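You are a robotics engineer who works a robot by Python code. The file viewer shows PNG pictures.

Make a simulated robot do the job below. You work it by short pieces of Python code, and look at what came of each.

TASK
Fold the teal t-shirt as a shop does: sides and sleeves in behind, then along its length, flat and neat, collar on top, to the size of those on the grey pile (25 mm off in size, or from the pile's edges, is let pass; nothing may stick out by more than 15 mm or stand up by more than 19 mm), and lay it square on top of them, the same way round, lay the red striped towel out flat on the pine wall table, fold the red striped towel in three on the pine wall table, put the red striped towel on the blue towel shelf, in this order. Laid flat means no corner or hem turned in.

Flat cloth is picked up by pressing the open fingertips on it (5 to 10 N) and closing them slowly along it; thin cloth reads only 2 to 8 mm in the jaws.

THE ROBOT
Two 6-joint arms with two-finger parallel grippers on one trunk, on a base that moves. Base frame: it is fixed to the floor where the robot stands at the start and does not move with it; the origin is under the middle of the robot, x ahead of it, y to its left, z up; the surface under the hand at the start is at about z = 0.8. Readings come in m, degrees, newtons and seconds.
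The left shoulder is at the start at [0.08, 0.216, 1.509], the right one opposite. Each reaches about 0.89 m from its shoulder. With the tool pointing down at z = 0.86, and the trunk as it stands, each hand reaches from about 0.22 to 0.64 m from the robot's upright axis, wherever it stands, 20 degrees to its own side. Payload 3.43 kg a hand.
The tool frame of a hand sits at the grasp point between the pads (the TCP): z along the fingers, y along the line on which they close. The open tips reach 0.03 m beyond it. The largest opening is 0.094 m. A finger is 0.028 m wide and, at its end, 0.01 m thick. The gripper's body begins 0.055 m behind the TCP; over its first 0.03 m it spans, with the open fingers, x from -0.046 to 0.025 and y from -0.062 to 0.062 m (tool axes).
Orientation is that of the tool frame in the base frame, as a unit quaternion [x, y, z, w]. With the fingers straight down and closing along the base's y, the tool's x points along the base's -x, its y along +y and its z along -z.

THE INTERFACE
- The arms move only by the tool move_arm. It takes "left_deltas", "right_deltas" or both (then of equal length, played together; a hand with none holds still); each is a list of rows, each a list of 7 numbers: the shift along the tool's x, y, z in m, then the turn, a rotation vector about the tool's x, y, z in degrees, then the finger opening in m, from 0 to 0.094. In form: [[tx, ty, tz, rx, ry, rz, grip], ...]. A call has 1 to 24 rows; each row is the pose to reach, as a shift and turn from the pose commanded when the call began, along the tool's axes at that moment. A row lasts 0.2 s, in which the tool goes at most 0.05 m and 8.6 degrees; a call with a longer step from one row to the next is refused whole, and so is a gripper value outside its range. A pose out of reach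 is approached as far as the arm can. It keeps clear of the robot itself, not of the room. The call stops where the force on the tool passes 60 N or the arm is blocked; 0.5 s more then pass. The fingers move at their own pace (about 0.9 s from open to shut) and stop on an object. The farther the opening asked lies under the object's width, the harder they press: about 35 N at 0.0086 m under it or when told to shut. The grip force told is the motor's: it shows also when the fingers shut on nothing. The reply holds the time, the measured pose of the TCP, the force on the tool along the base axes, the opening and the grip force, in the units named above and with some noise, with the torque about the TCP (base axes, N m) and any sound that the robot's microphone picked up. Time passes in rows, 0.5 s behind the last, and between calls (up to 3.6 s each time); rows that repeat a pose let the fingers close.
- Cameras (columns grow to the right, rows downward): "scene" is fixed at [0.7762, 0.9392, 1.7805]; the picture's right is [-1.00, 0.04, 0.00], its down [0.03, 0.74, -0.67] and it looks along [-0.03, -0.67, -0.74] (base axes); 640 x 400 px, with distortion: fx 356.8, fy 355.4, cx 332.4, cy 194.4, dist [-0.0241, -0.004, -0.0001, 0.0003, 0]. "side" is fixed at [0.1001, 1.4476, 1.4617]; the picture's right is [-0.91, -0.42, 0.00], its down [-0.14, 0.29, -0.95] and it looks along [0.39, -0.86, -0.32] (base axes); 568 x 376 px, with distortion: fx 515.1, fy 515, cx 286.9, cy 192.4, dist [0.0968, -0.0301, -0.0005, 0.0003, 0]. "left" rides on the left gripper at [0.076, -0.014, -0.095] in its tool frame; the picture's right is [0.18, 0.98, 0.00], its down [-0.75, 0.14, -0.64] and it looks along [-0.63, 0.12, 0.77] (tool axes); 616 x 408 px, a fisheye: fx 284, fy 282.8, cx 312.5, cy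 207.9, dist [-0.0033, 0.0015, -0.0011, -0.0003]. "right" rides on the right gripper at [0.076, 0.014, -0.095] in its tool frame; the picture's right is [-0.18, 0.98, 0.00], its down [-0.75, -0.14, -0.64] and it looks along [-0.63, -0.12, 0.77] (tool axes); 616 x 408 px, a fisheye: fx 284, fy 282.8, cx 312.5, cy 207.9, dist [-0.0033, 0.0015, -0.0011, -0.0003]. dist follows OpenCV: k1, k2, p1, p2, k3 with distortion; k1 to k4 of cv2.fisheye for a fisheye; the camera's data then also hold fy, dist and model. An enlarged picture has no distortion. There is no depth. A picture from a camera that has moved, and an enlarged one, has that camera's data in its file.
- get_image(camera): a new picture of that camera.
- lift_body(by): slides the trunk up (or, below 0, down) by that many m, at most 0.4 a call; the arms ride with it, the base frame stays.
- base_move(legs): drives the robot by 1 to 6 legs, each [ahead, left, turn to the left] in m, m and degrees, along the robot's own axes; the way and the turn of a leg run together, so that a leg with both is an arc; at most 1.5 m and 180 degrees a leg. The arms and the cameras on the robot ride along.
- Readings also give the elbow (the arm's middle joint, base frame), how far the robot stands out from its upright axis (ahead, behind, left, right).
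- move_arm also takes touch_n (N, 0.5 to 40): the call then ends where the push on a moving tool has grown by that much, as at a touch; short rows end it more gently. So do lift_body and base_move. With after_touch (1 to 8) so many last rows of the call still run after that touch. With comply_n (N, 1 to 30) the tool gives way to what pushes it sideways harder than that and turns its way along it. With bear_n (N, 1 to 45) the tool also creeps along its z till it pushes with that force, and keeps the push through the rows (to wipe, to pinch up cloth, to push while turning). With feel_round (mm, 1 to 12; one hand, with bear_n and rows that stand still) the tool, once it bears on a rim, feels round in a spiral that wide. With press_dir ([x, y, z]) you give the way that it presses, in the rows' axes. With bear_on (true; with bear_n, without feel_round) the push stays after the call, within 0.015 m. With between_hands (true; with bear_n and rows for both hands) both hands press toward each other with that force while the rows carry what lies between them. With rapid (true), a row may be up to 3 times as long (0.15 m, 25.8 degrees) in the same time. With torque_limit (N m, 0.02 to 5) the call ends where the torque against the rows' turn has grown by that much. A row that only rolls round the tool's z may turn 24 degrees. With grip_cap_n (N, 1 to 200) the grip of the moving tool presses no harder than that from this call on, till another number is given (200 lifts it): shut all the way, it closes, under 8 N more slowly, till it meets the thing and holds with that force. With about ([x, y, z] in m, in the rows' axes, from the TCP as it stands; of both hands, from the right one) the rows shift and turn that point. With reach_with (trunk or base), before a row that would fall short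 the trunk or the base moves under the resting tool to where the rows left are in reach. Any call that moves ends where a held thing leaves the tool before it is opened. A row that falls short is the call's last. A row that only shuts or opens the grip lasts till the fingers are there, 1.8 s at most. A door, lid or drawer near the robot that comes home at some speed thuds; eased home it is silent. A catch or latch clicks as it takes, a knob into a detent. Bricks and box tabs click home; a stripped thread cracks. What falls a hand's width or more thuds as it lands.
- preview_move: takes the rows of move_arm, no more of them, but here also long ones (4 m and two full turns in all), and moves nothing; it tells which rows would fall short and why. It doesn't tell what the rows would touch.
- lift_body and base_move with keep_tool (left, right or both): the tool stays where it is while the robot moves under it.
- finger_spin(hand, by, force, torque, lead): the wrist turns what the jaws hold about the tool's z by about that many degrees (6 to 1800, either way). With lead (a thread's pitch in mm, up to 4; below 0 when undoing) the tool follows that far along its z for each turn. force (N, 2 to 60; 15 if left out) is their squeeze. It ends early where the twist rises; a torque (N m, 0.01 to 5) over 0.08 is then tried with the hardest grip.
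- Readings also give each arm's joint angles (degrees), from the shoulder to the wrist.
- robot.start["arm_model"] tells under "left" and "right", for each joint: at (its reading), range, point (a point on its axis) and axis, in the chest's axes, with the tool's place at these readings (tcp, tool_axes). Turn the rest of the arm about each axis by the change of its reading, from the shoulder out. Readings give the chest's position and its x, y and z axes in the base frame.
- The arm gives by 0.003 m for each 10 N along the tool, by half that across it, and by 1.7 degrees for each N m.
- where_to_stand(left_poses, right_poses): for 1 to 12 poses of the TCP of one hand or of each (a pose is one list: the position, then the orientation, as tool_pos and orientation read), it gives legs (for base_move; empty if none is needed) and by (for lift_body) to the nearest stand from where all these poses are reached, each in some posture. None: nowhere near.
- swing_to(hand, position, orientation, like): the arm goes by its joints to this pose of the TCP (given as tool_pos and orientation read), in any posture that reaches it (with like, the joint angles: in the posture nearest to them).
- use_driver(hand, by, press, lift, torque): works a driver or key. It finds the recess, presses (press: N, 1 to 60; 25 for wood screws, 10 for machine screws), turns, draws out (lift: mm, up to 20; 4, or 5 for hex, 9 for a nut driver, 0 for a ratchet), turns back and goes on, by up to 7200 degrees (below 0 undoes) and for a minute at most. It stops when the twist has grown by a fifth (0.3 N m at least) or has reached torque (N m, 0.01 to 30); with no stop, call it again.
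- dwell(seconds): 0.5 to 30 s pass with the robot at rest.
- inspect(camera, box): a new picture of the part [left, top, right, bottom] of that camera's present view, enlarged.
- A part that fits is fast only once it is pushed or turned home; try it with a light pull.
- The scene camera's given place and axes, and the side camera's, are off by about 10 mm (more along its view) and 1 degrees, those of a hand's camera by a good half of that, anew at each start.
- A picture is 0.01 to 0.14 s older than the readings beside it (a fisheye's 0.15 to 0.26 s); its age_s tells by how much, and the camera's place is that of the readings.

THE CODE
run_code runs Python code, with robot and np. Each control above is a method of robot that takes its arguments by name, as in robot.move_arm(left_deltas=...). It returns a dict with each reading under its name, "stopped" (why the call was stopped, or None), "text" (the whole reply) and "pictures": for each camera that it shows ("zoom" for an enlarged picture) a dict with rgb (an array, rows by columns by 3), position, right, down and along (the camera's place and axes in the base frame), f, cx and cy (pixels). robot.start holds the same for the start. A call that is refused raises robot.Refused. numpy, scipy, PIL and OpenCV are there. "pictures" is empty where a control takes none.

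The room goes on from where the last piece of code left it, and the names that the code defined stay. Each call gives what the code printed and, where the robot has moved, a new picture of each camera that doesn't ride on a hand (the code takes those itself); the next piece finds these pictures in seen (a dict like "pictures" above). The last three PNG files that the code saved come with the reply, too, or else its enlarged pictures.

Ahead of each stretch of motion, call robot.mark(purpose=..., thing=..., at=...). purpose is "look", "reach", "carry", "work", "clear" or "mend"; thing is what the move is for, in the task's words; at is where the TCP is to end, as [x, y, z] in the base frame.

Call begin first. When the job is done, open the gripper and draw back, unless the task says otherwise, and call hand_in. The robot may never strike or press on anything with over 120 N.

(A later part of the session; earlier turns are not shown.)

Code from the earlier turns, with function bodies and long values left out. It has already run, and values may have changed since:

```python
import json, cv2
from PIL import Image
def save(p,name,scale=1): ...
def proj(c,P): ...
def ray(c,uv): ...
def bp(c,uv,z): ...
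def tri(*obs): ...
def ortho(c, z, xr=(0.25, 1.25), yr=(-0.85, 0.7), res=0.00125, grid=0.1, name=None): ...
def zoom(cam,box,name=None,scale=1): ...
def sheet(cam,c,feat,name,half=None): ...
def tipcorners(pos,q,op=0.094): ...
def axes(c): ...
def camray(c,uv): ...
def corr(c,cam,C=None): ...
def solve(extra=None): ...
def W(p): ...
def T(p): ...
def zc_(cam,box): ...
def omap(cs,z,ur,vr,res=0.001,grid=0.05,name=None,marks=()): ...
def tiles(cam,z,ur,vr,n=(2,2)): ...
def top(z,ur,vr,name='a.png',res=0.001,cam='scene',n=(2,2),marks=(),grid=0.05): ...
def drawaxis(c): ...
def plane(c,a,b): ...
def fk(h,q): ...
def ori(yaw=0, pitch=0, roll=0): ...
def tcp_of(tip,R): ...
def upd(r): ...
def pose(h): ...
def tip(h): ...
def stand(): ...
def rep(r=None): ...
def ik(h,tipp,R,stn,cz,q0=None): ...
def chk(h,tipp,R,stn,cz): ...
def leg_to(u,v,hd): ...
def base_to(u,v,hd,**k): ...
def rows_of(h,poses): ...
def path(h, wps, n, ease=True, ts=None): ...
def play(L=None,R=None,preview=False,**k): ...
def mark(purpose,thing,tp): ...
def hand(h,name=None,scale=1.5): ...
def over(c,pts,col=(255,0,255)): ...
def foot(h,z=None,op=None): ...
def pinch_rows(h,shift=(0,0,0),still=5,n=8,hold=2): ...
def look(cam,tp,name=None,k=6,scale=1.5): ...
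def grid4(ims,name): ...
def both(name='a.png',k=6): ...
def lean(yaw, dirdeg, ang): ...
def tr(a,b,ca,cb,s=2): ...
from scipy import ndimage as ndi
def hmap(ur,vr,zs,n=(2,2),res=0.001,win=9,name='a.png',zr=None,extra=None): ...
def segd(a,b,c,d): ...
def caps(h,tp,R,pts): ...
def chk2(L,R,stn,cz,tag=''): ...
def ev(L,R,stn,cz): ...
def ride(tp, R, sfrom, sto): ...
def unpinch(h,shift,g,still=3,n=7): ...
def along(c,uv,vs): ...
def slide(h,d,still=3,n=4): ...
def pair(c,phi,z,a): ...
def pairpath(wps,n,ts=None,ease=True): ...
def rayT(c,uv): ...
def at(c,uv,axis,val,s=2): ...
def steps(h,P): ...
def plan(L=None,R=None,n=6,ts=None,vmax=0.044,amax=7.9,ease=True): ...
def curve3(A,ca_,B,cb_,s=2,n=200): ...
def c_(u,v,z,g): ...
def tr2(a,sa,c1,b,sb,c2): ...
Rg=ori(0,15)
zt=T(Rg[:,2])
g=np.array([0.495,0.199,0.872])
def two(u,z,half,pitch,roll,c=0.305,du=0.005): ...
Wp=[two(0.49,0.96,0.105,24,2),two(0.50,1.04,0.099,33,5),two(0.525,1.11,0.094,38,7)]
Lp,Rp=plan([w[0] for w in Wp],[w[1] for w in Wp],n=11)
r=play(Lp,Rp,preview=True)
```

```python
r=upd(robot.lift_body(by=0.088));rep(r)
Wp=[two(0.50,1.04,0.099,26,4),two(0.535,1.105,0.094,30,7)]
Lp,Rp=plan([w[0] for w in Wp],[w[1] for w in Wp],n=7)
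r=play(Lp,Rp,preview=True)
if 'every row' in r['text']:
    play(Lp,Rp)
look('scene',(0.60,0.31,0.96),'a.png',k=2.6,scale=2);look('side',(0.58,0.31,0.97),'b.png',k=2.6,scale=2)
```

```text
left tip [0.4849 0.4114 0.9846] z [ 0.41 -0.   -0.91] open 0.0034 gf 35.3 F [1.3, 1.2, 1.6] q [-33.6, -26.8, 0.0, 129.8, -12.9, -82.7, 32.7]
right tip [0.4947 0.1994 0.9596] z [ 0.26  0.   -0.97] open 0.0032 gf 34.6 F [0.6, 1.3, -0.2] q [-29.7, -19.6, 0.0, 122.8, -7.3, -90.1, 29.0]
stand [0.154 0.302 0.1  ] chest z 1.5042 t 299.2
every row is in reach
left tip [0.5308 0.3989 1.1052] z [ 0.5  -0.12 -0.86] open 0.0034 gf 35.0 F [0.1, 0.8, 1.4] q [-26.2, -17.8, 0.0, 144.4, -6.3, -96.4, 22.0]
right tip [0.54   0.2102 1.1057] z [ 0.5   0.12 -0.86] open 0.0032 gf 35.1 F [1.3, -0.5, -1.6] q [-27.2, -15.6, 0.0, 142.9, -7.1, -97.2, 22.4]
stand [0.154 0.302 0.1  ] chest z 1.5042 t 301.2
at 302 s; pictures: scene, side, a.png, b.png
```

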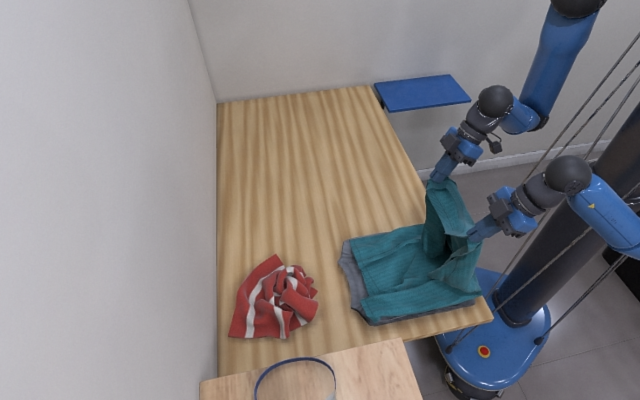

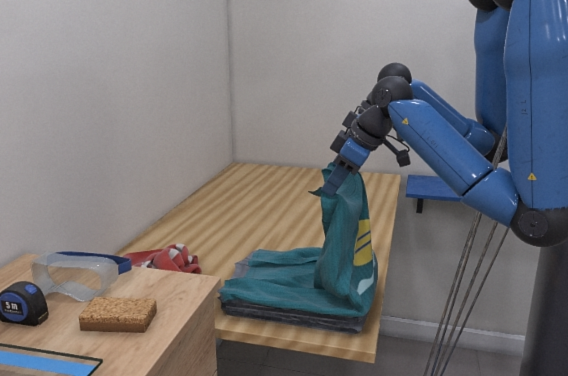

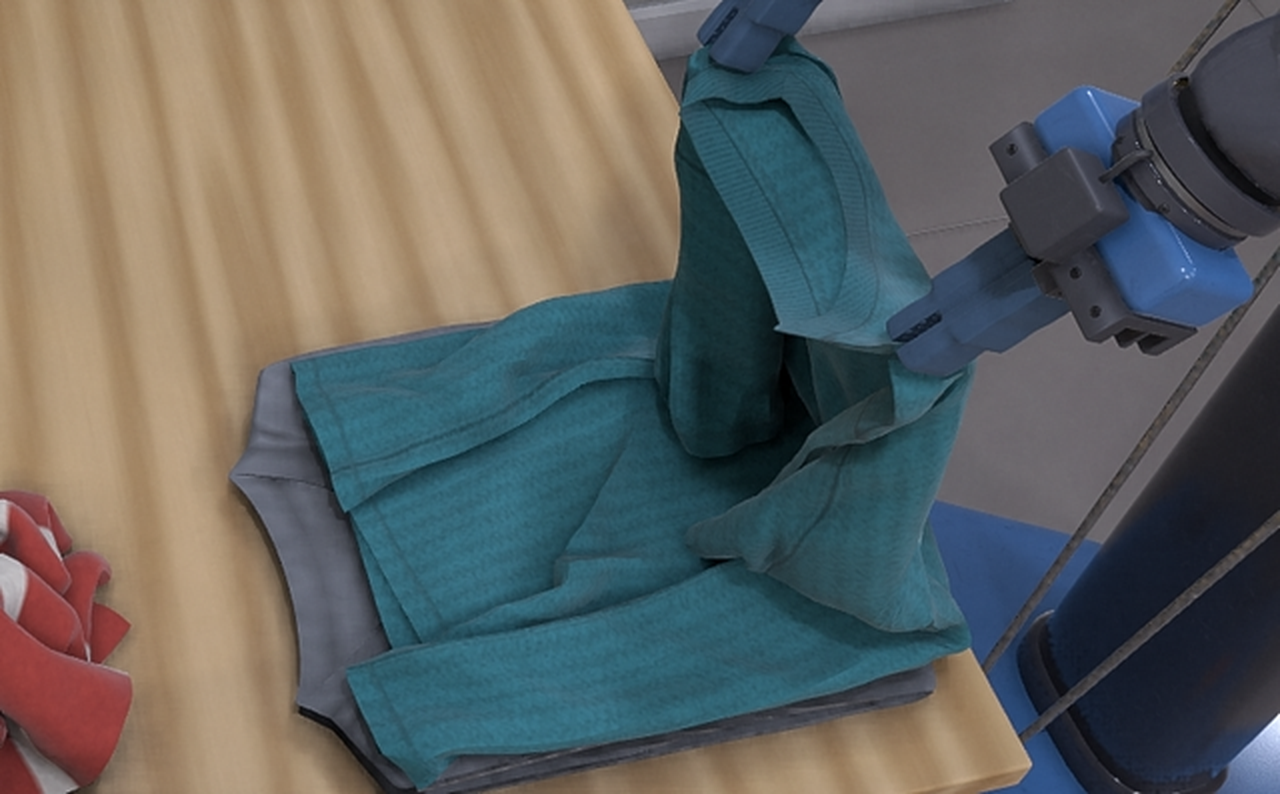

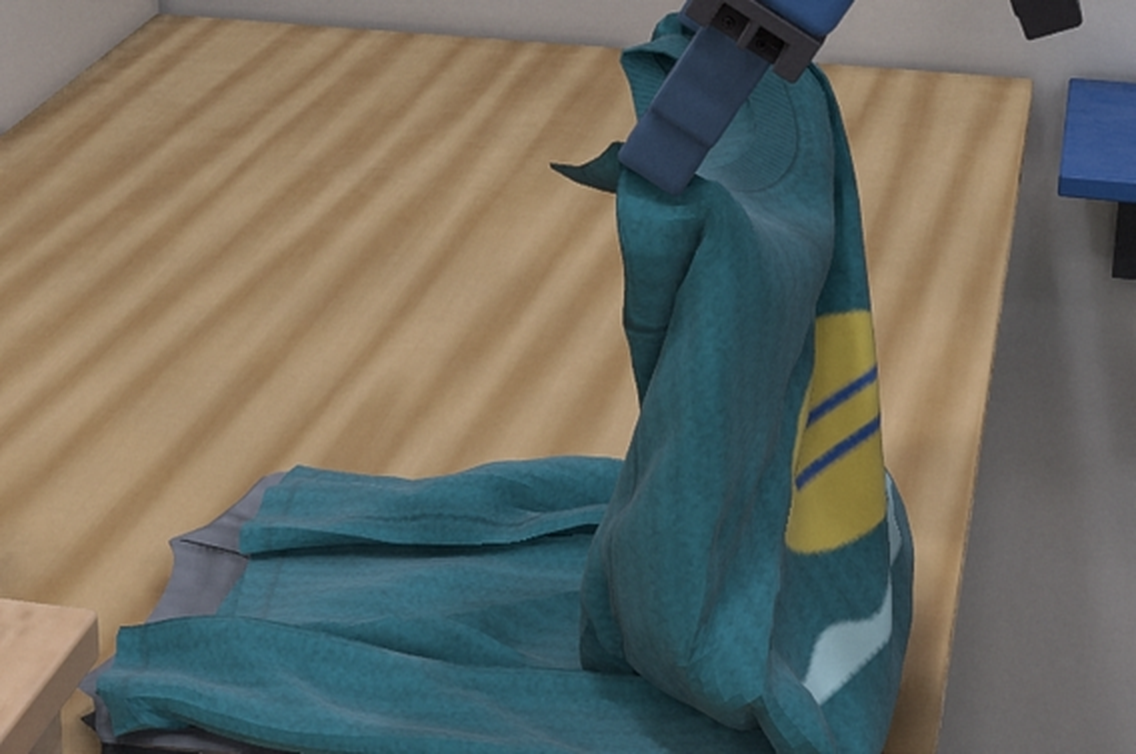

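```python
ca=look('scene',(0.55,0.31,0.94),'a.png',k=4.2,scale=2);cb=look('side',(0.55,0.31,0.96),'b.png',k=3.2,scale=2)
grid4([hand('left')['rgb'],hand('right')['rgb'],hand('left')['rgb'],hand('right')['rgb']][:4],'c.png')
```

```text
at 302 s; pictures: a.png, b.png, c.png
```

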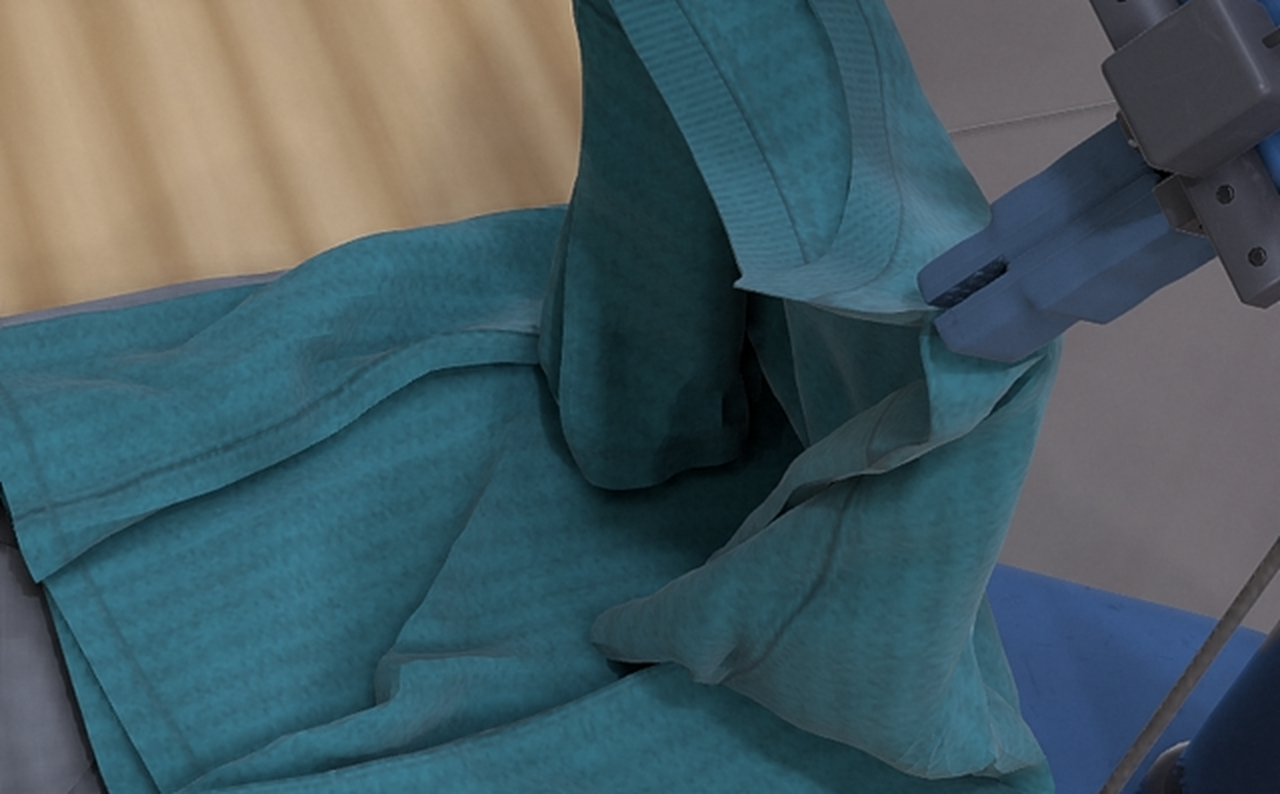

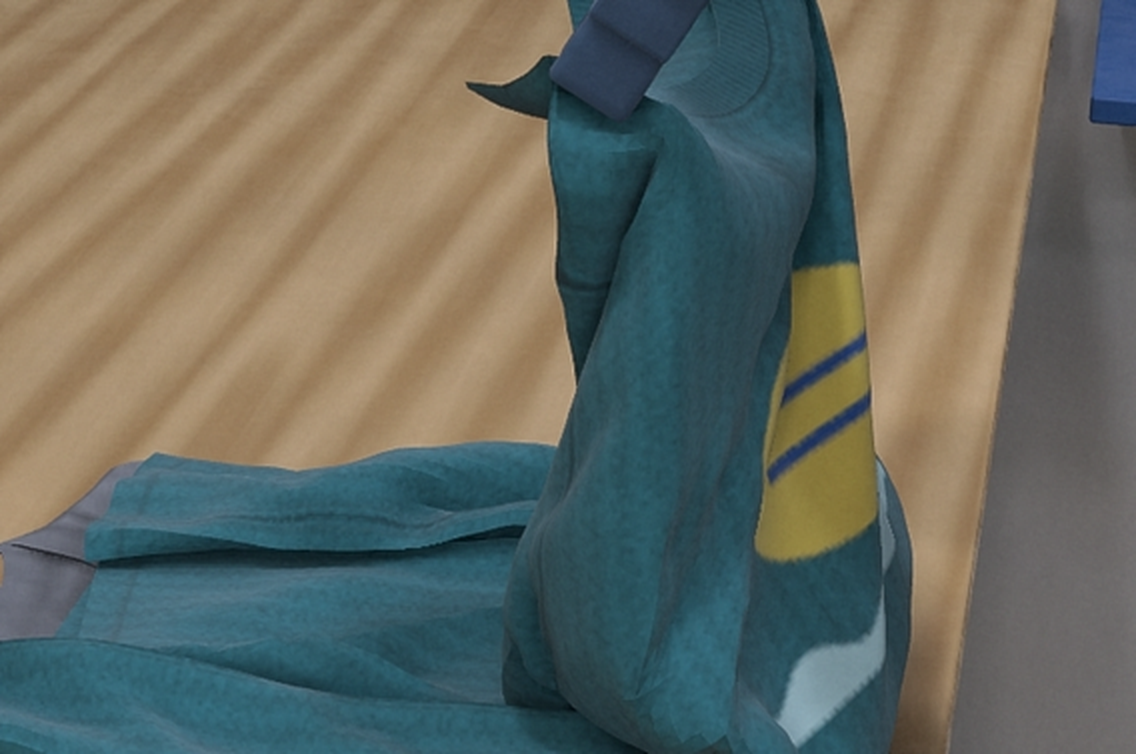

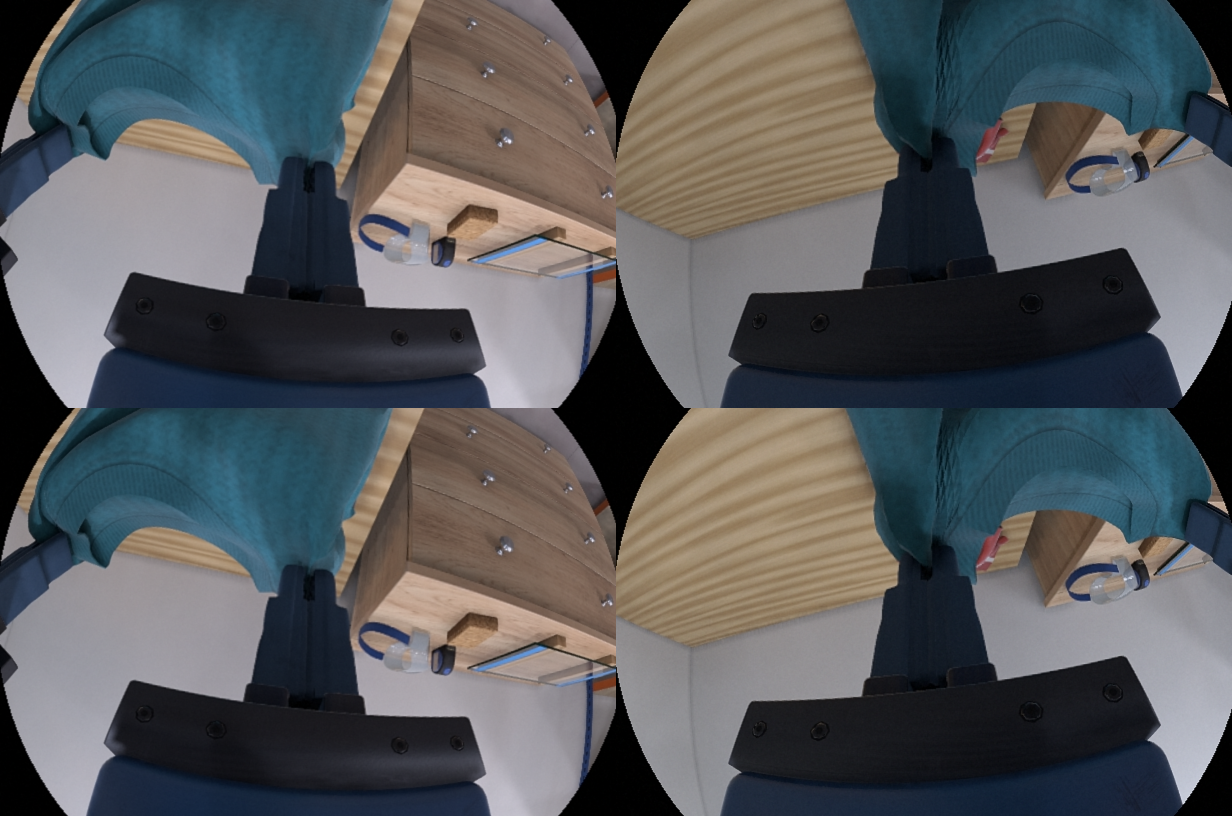

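```python
Wp=[two(0.605,1.088,0.094,22,7),two(0.685,1.025,0.094,10,7),two(0.742,0.945,0.096,5,6)]
Lp,Rp=plan([w[0] for w in Wp],[w[1] for w in Wp],n=13)
r=play(Lp,Rp,preview=True)
if 'every row' in r['text']:
    play(Lp,Rp)
look('scene',(0.64,0.31,0.89),'a.png',k=3.2,scale=2);look('side',(0.62,0.31,0.9),'b.png',k=3.2,scale=2)
grid4([hand('left')['rgb'],hand('right')['rgb'],hand('left')['rgb'][:2],hand('right')['rgb'][:2]],'c.png')
```

```text
every row is in reach
left tip [0.7365 0.4018 0.9449] z [ 0.09 -0.1  -0.99] open 0.0034 gf 35.1 F [0.3, 0.9, 1.5] q [-10.7, 22.3, 0.0, 73.6, 4.8, -89.9, 10.5]
right tip [0.7469 0.2088 0.9445] z [ 0.09  0.11 -0.99] open 0.0032 gf 34.7 F [0.6, 0.9, 1.1] q [-11.2, 24.1, 0.0, 70.5, 5.2, -88.4, 11.6]
stand [0.154 0.302 0.1  ] chest z 1.5042 t 305.0
at 306 s; pictures: scene, side, a.png, b.png, c.png
```

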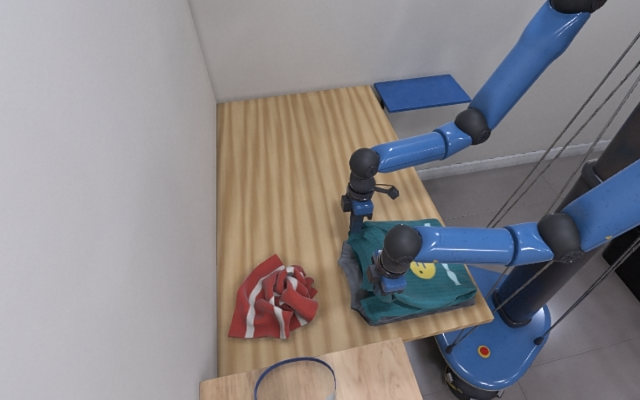

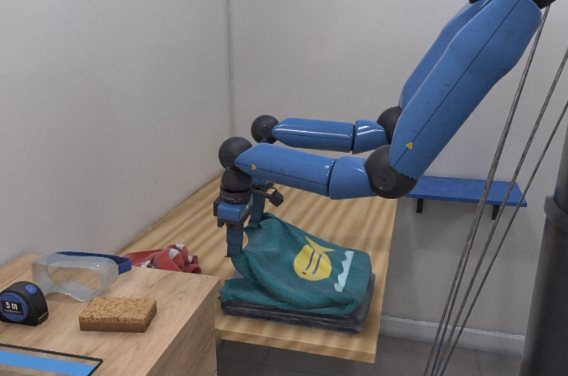

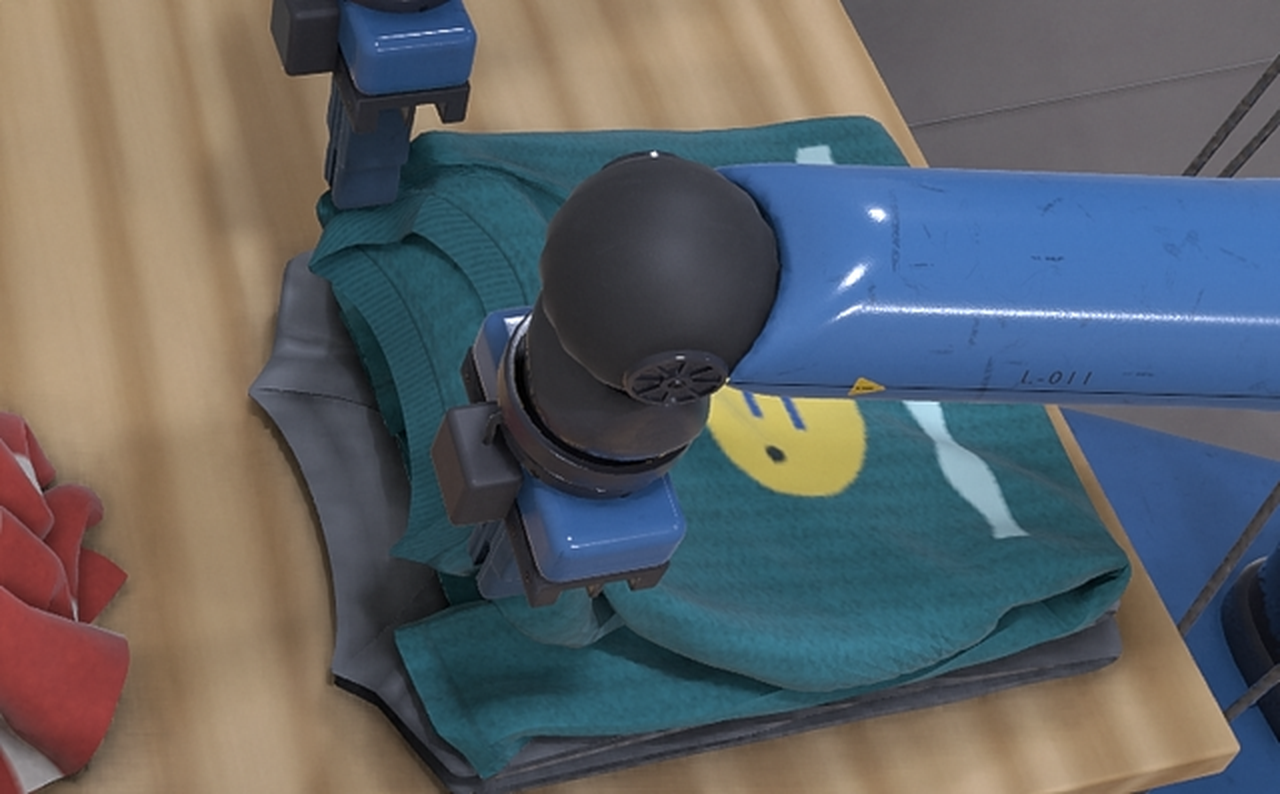

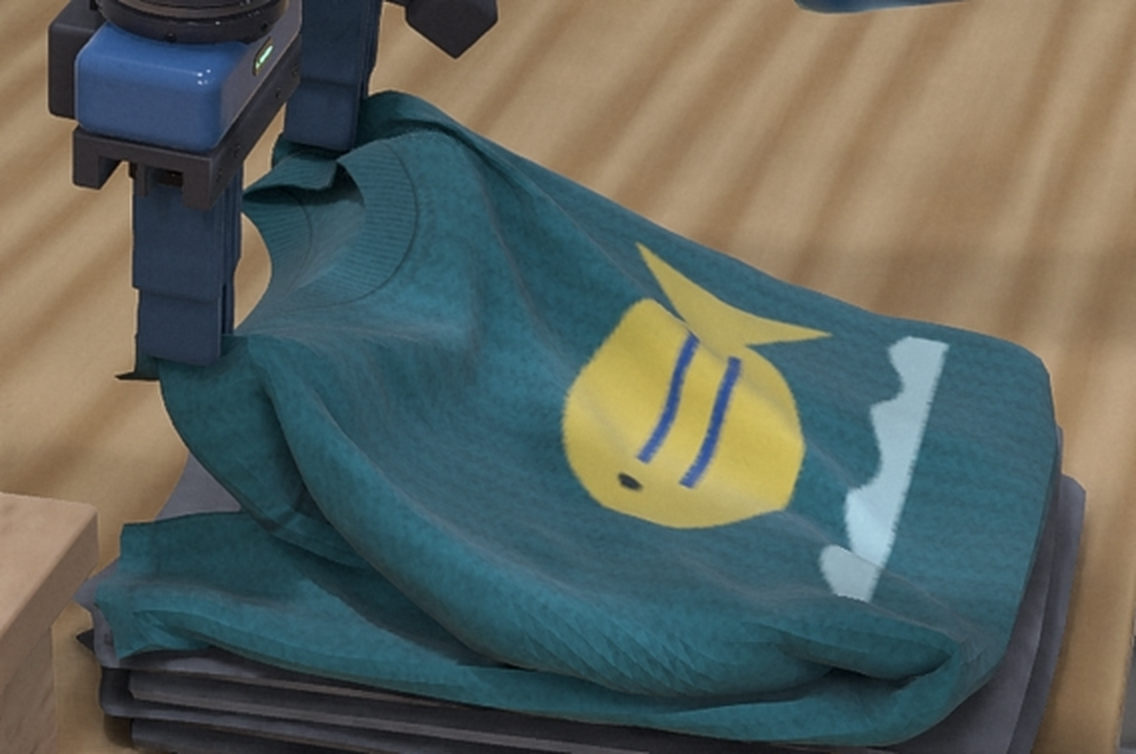

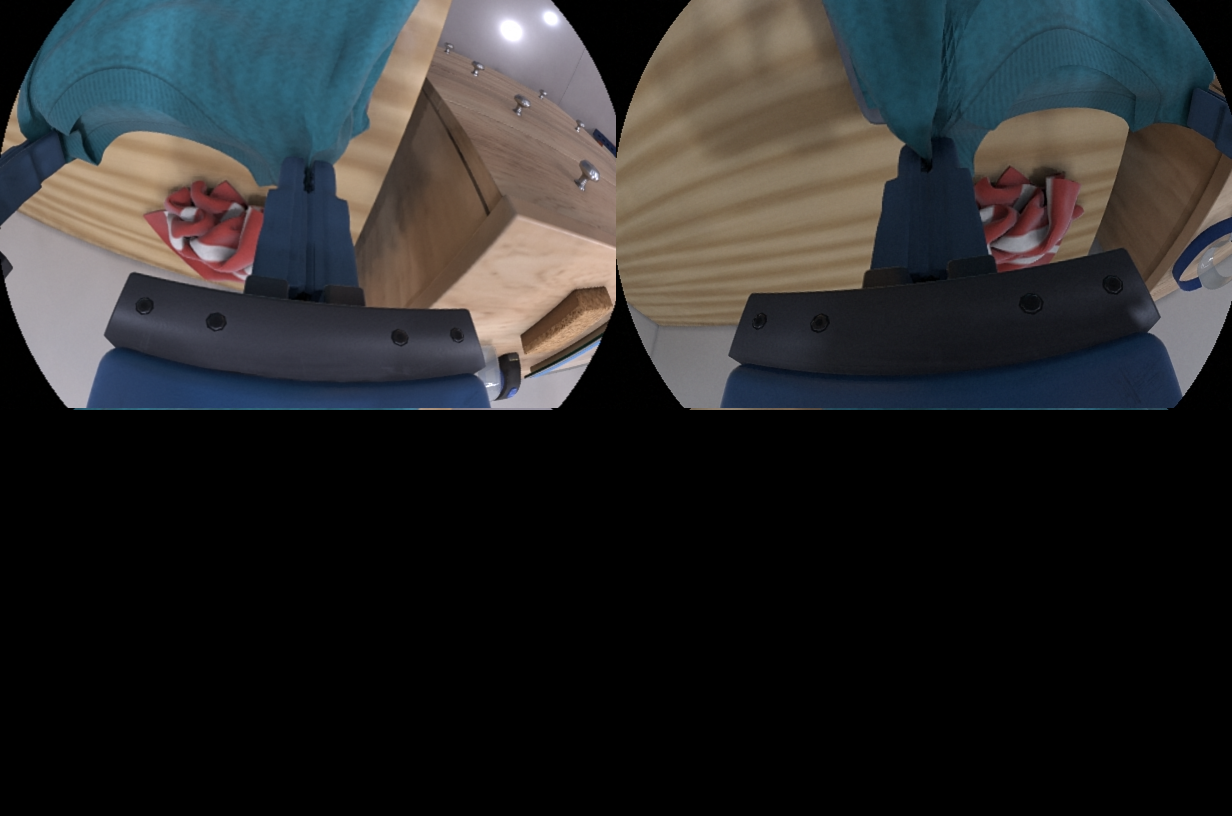

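```python
Wp=[two(0.757,0.902,0.102,5,4,c=0.304),two(0.764,0.873,0.113,5,3,c=0.303)]
Lp,Rp=plan([w[0] for w in Wp],[w[1] for w in Wp],n=7)
r=play(Lp,Rp,preview=True)
if 'every row' in r['text']:
    play(Lp,Rp)
top(0.865,(0.38,0.88),(0.08,0.52),'a.png',res=0.0006);look('side',(0.62,0.31,0.87),'b.png',k=3.2,scale=2)
Image.fromarray(np.hstack([hand('left')['rgb'],hand('right')['rgb']])).save('c.png')
```

```text
every row is in reach
left tip [0.7589 0.4146 0.8727] z [ 0.09 -0.06 -0.99] open 0.0034 gf 35.0 F [0.7, -2.2, 2.2] q [-9.9, 29.2, 0.0, 49.4, 2.6, -73.1, 9.2]
right tip [0.7685 0.1905 0.8731] z [ 0.09  0.05 -1.  ] open 0.0032 gf 35.1 F [-0.7, 3.5, 0.0] q [-10.4, 31.7, 0.0, 45.2, 1.8, -71.5, 9.8]
stand [0.154 0.302 0.1  ] chest z 1.5042 t 307.7
at 308 s; pictures: scene, side, a.png, b.png, c.png
```

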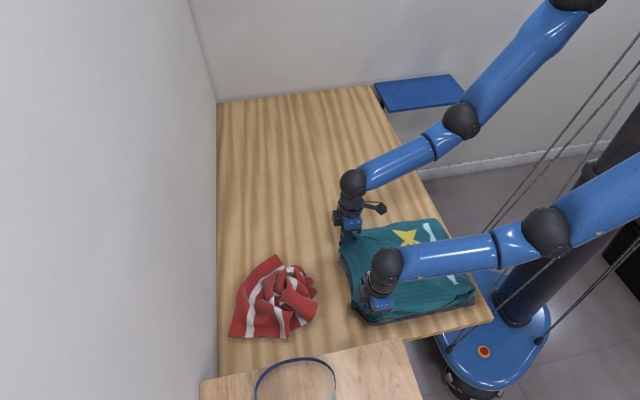

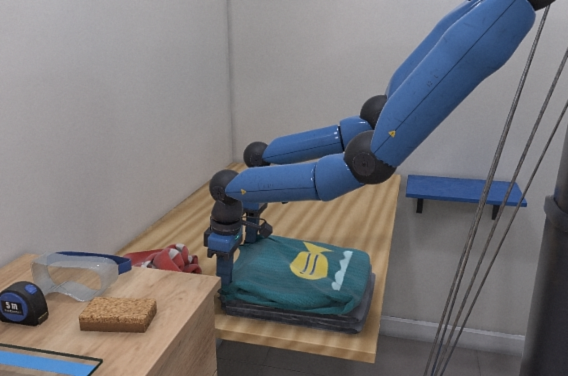

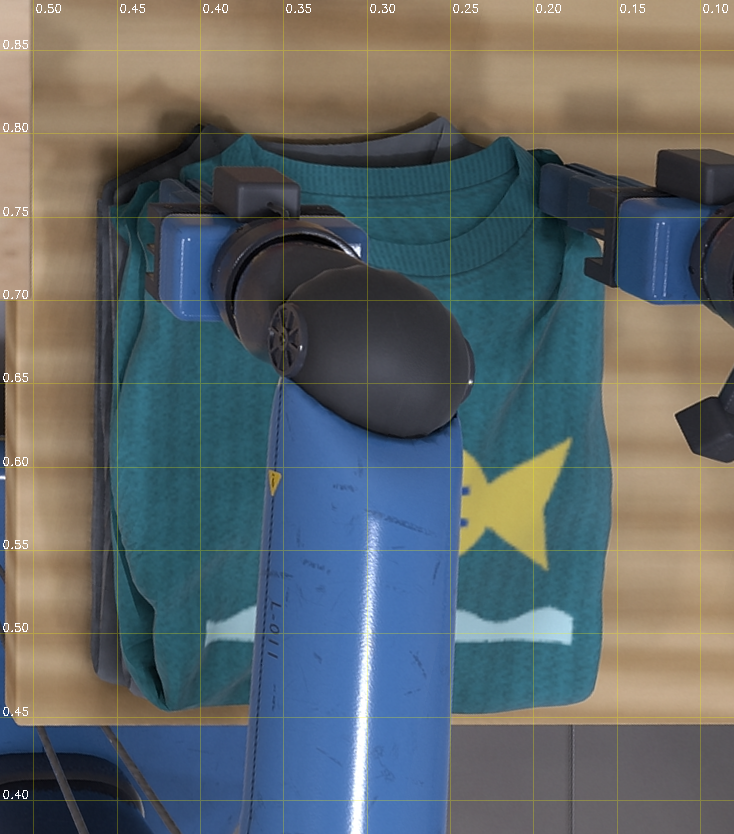

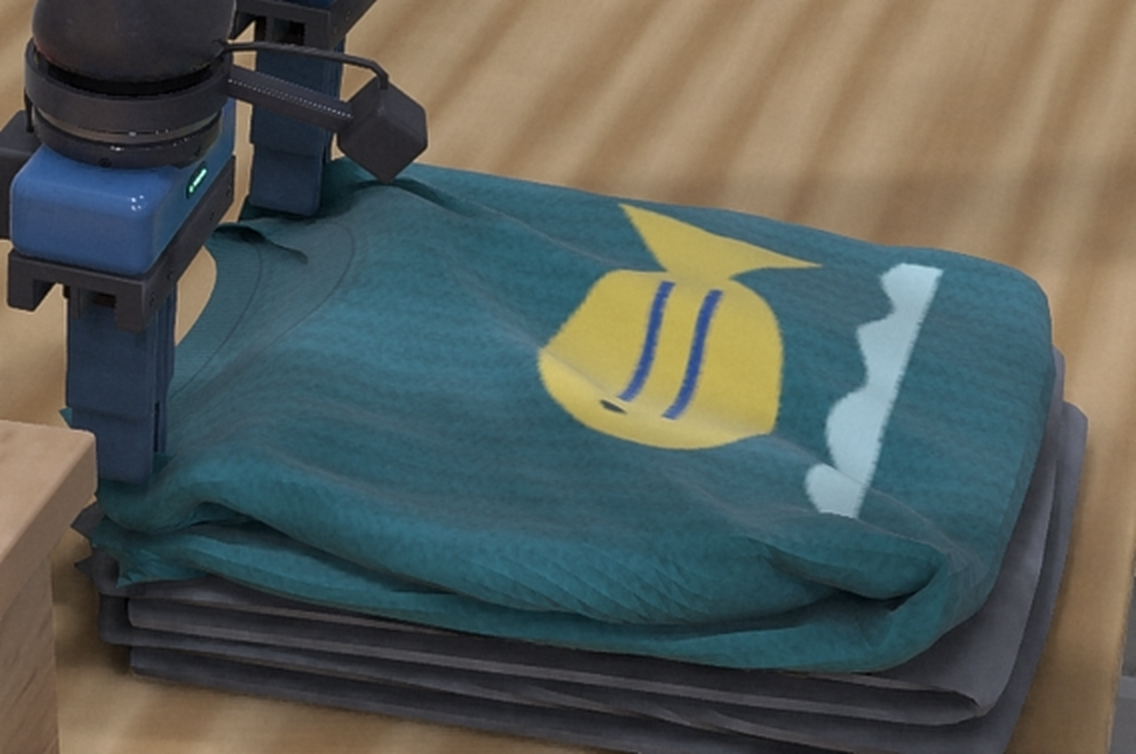

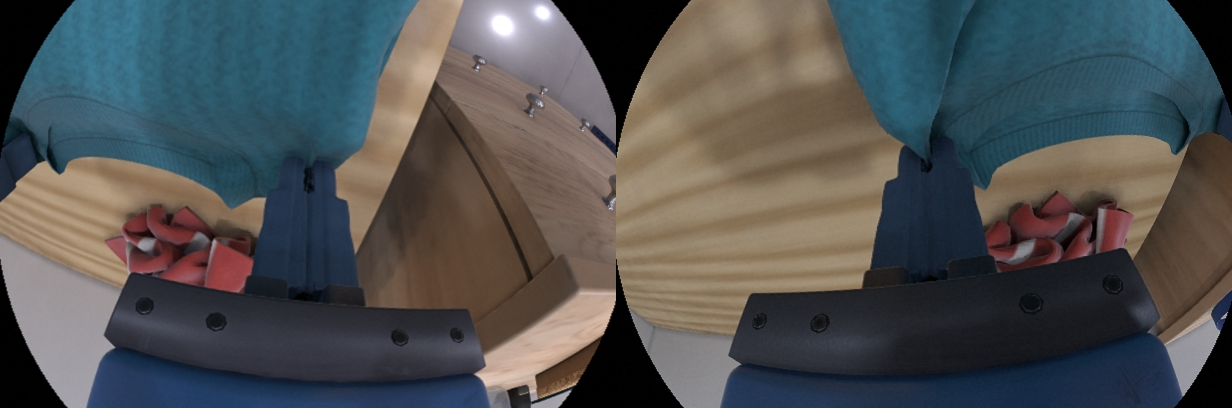

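```python
Lp,Rp=plan([((0.759,0.414,0.860),ori(0,4,-1),0)],[((0.768,0.192,0.860),ori(0,4,1),0)],n=2)
play(Lp,Rp)
r=play(unpinch('left',(0,0.006,0),0.03,still=3,n=7),unpinch('right',(0,-0.003,0),0.03,still=3,n=7),bear_n=5)
mark('clear','teal t-shirt',(0.72,0.43,0.97))
pl,pr=tip('left'),tip('right')
Lp,Rp=plan([(pl+[0,0,0.03],pose('left')[1],0.03),((0.66,0.445,1.0),ori(0,10,-4),0.03)],[(pr+[0,0,0.03],pose('right')[1],0.03),((0.70,0.13,0.99),ori(0,8,4),0.03)],n=8,ts=[0.3,1])
play(Lp,Rp)
top(0.865,(0.38,0.88),(0.08,0.52),'a.png',res=0.0006);look('side',(0.62,0.31,0.87),'b.png',k=3.2,scale=2)
Image.fromarray(np.hstack([hand('left')['rgb'],hand('right')['rgb']])).save('c.png')
```

```text
left tip [0.7584 0.4152 0.8599] z [ 0.07 -0.01 -1.  ] open 0.0034 gf 35.0 F [1.7, -2.6, 3.0] q [-10.9, 31.7, 0.0, 42.7, 0.0, -70.4, 10.4]
right tip [0.7692 0.1921 0.86  ] z [ 0.07  0.03 -1.  ] open 0.0032 gf 34.9 F [-0.4, 3.6, -0.2] q [-11.0, 34.7, 0.0, 37.4, 0.7, -67.7, 10.8]
stand [0.154 0.302 0.1  ] chest z 1.5042 t 308.5
left tip [0.7588 0.4212 0.8539] z [ 0.07 -0.01 -1.  ] open 0.0298 gf 0.3 F [0.6, 0.2, 1.8] q [-10.3, 32.5, 0.0, 40.1, 0.0, -68.7, 10.2]
right tip [0.7693 0.1885 0.847 ] z [ 0.07  0.02 -1.  ] open 0.0298 gf 0.3 F [-0.2, 1.8, 1.6] q [-10.8, 37.8, 0.0, 29.0, 0.3, -62.7, 10.3]
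stand [0.154 0.302 0.1  ] chest z 1.5042 t 311.9
left tip [0.6601 0.4451 0.9998] z [ 0.17 -0.07 -0.98] open 0.0298 gf 0.1 F [0.2, 0.9, 0.4] q [-8.1, 7.0, 0.0, 104.5, 2.6, -101.1, 8.3]
right tip [0.7004 0.1305 0.99  ] z [ 0.13  0.07 -0.99] open 0.0298 gf 0.1 F [0.3, 0.6, -0.1] q [-3.7, 13.8, 0.0, 94.0, 3.8, -99.8, 4.3]
stand [0.154 0.302 0.1  ] chest z 1.5042 t 314.2
at 314 s; pictures: scene, side, a.png, b.png, c.png
```

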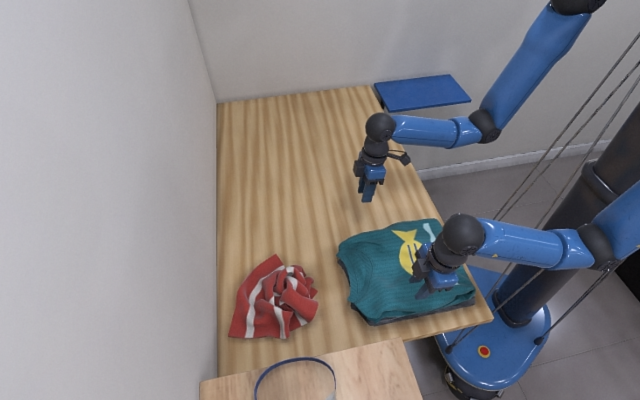

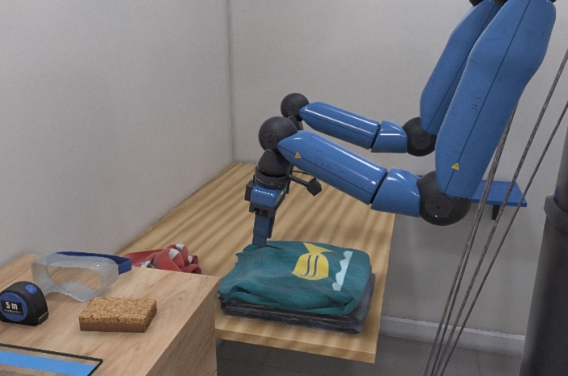

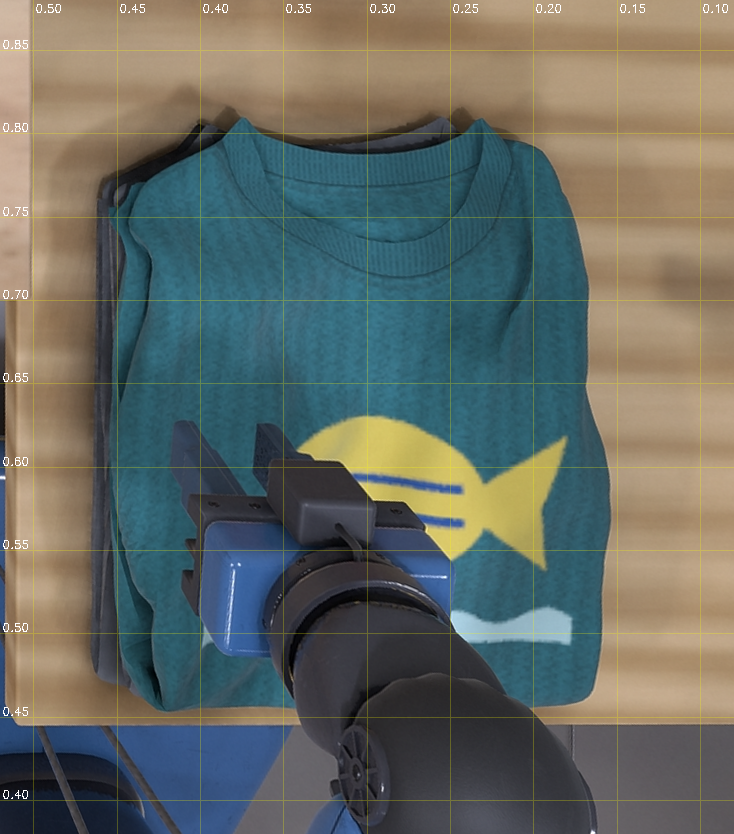

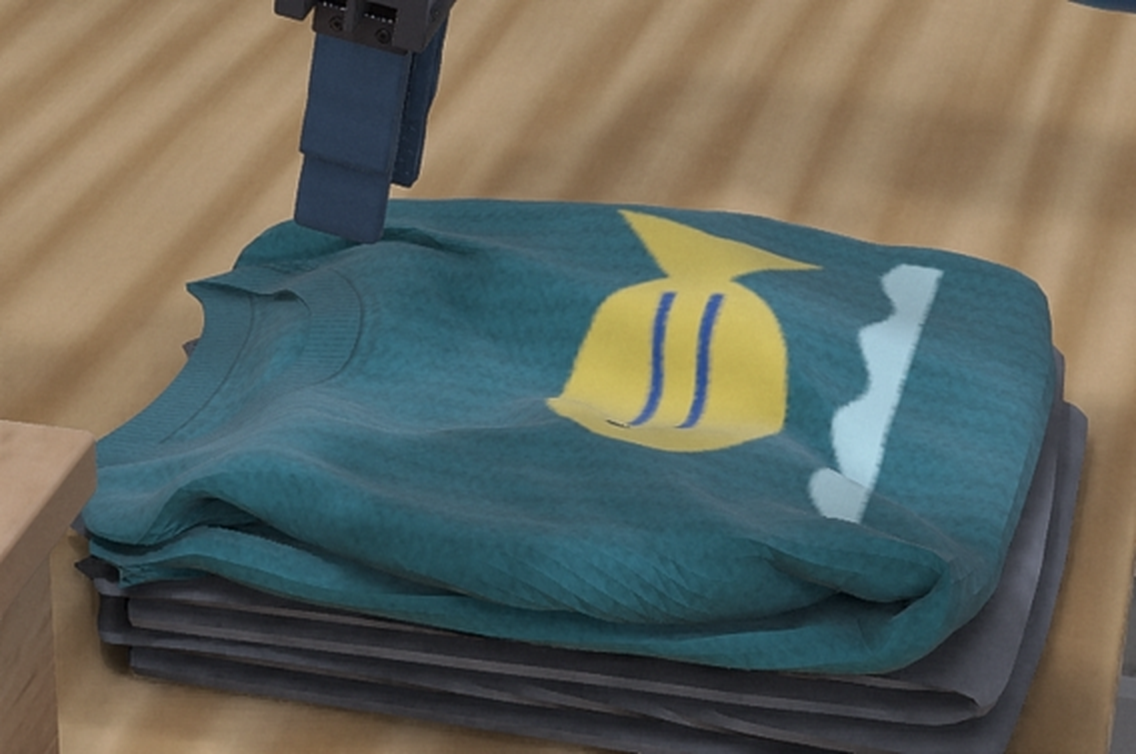

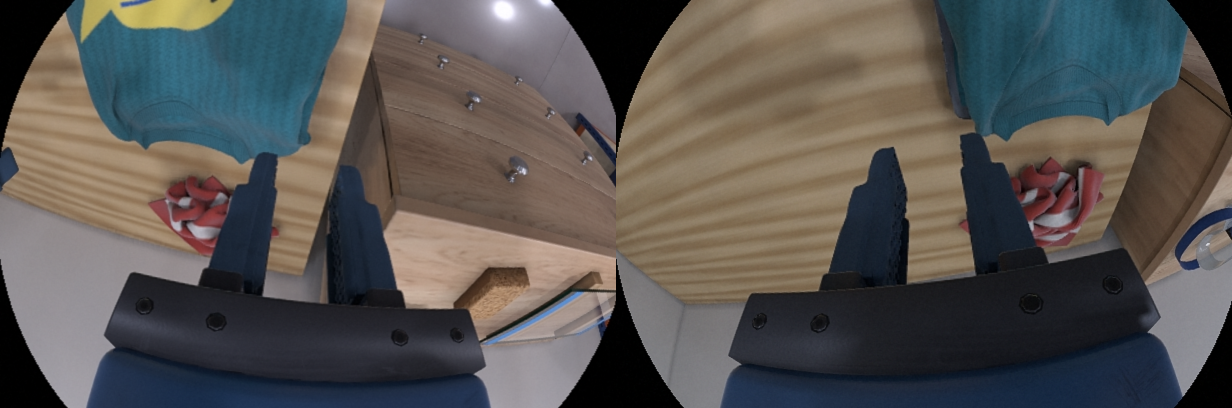

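```python
H,Q=hmap((0.43,0.84),(0.13,0.48),np.arange(0.83,0.92,0.002),name='a.png',win=8)
ca=look('scene',(0.63,0.30,0.87),'b.png',k=3.2,scale=2);cb=look('side',(0.62,0.31,0.87),k=3.2,scale=2)
```

```text
at 314 s; pictures: a.png, b.png
```

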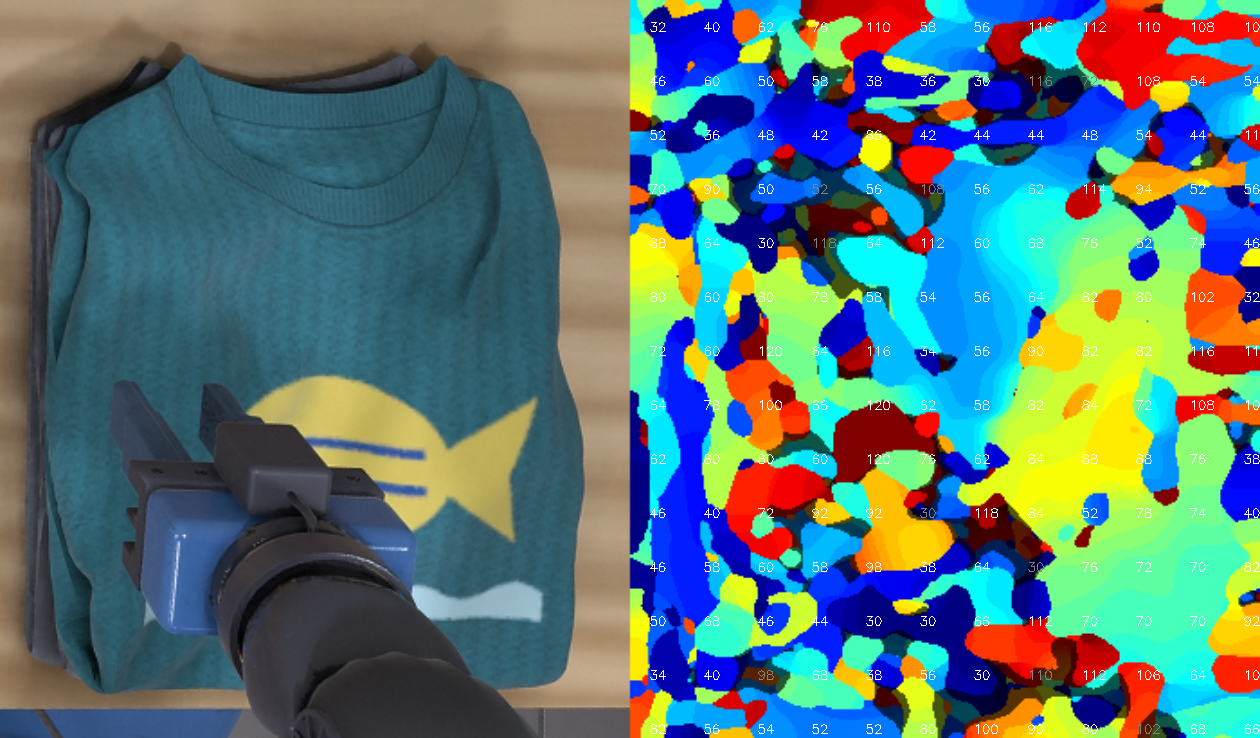

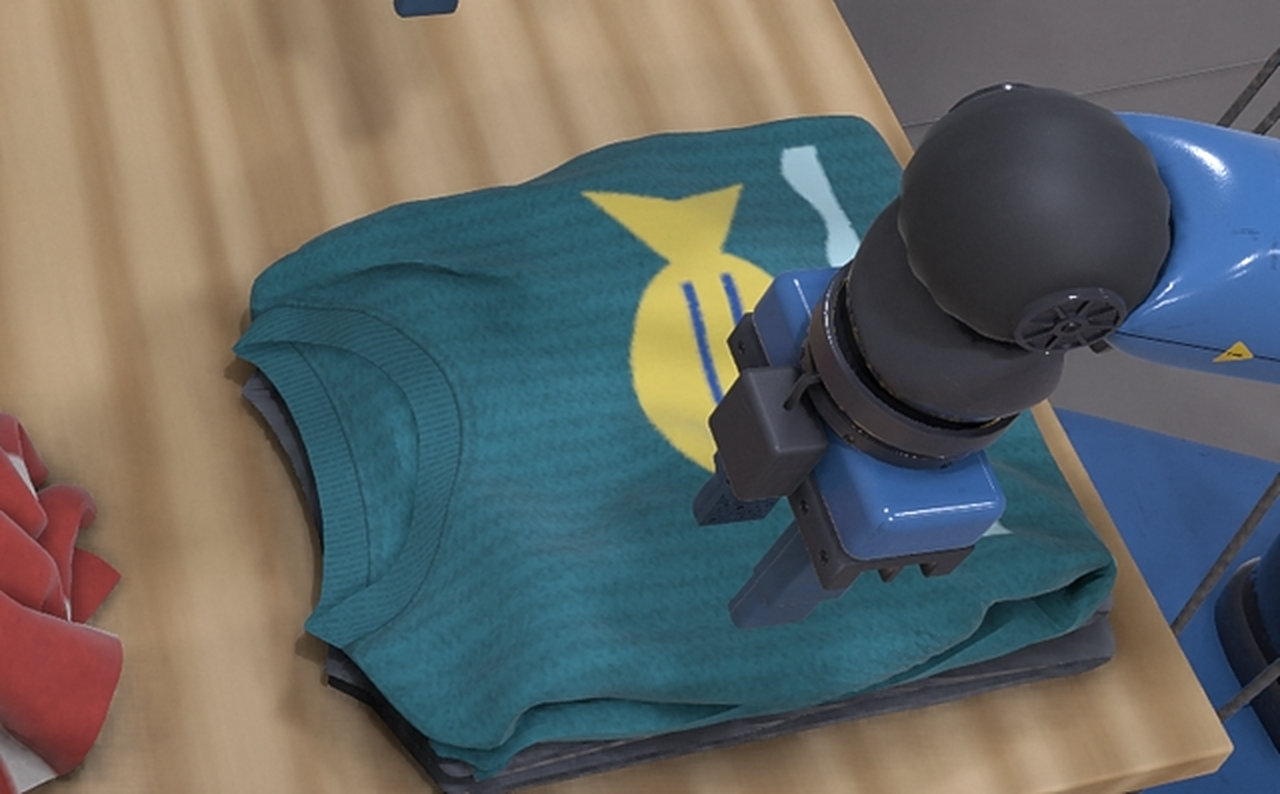

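```python
def htiles(h,z,ur,vr,n=(2,2)):
    c=hand(h);out=[c]
    H_,W_=c['rgb'].shape[:2]
    us=np.linspace(ur[0],ur[1],n[0]+1);vs=np.linspace(vr[0],vr[1],n[1]+1)
    for i in range(n[0]):
        for j in range(n[1]):
            P=np.array([[a,b,z] for a in np.linspace(us[i]-0.01,us[i+1]+0.01,4) for b in np.linspace(vs[j]-0.01,vs[j+1]+0.01,4)])
            uv=proj(c,W(P));x0,y0=np.clip(uv.min(0),0,[W_,H_]);x1,y1=np.clip(uv.max(0),0,[W_,H_])
            if x1-x0>20 and y1-y0>20:
                try: out.append(zc_(h,[float(x0),float(y0),float(x1),float(y1)]))
                except Exception as e: print(e)
    return out
def stereo(As,ur,vr,zs,res=0.001,win=7,name='a.png',zr=(0.84,0.895),step=25):
    def prep(im):
        ok=(im.sum(2)>0)&(im[...,0]<0.72*im[...,1].astype(float))&(im[...,2]<1.45*im[...,1].astype(float))
        g=np.log(im.astype(np.float32).sum(2)+10)
        g=ndi.gaussian_filter(g,1.0)-ndi.gaussian_filter(g,4)
        ok=ndi.binary_erosion(ok,iterations=2)
        g=g*ok;return g/np.sqrt(ndi.gaussian_filter(g*g,5)+2e-5)*ok,ok
    sc=[];f=lambda x:ndi.gaussian_filter(x.astype(np.float32),win)
    for z in zs:
        I=[prep(omap(A,z,ur,vr,res,0)) for A in As];num=0;den=0
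        for i in range(len(I)):
            for j in range(i):
                m=I[i][1]&I[j][1];num=num+f(I[i][0]*I[j][0]*m);den=den+np.sqrt(f(I[i][0]**2*m)*f(I[j][0]**2*m))
        sc.append(num/(den+0.08))
    sc=ndi.gaussian_filter1d(np.array(sc),0.7,axis=0);H=np.asarray(zs)[sc.argmax(0)];Q=sc.max(0)
    col=cv2.applyColorMap((np.clip((H-zr[0])/(zr[1]-zr[0]),0,1)*255).astype(np.uint8),cv2.COLORMAP_JET)[...,::-1].copy();col[Q<0.25]//=4
    ref=omap(As[0],0.868,ur,vr,res,0);im=cv2.resize(np.hstack([ref,col]),None,fx=2,fy=2,interpolation=cv2.INTER_LINEAR)
    for i in range(10,H.shape[0],step):
        cv2.putText(im,'%.3f'%(ur[1]-i*res),(2,i*2+4),0,0.4,(255,255,0),1)
        for j in range(10,H.shape[1],step):
            if Q[i,j]>0.25: cv2.putText(im,'%d'%round((H[i,j]-0.8)*1000),((j+H.shape[1])*2-8,i*2+4),0,0.42,(255,255,255) if H[i,j]<0.858 or H[i,j]>0.885 else (0,0,0),1)
    for j in range(10,H.shape[1],step): cv2.putText(im,'%d'%round(1000*(vr[1]-j*res)),((j+H.shape[1])*2-10,im.shape[0]-4),0,0.38,(255,255,0),1)
    Image.fromarray(im).save(name);return H,Q
ur,vr=(0.43,0.83),(0.14,0.47)
As=[tiles('scene',0.868,(0.40,0.86),(0.11,0.50),(2,2)),tiles('side',0.868,(0.40,0.86),(0.11,0.50),(2,1)),htiles('left',0.868,(0.55,0.83),vr),htiles('right',0.868,(0.6,0.83),vr)]
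H,Q=stereo(As,ur,vr,np.arange(0.832,0.905,0.0015))
```

```text
at 314 s; pictures: a.png
```

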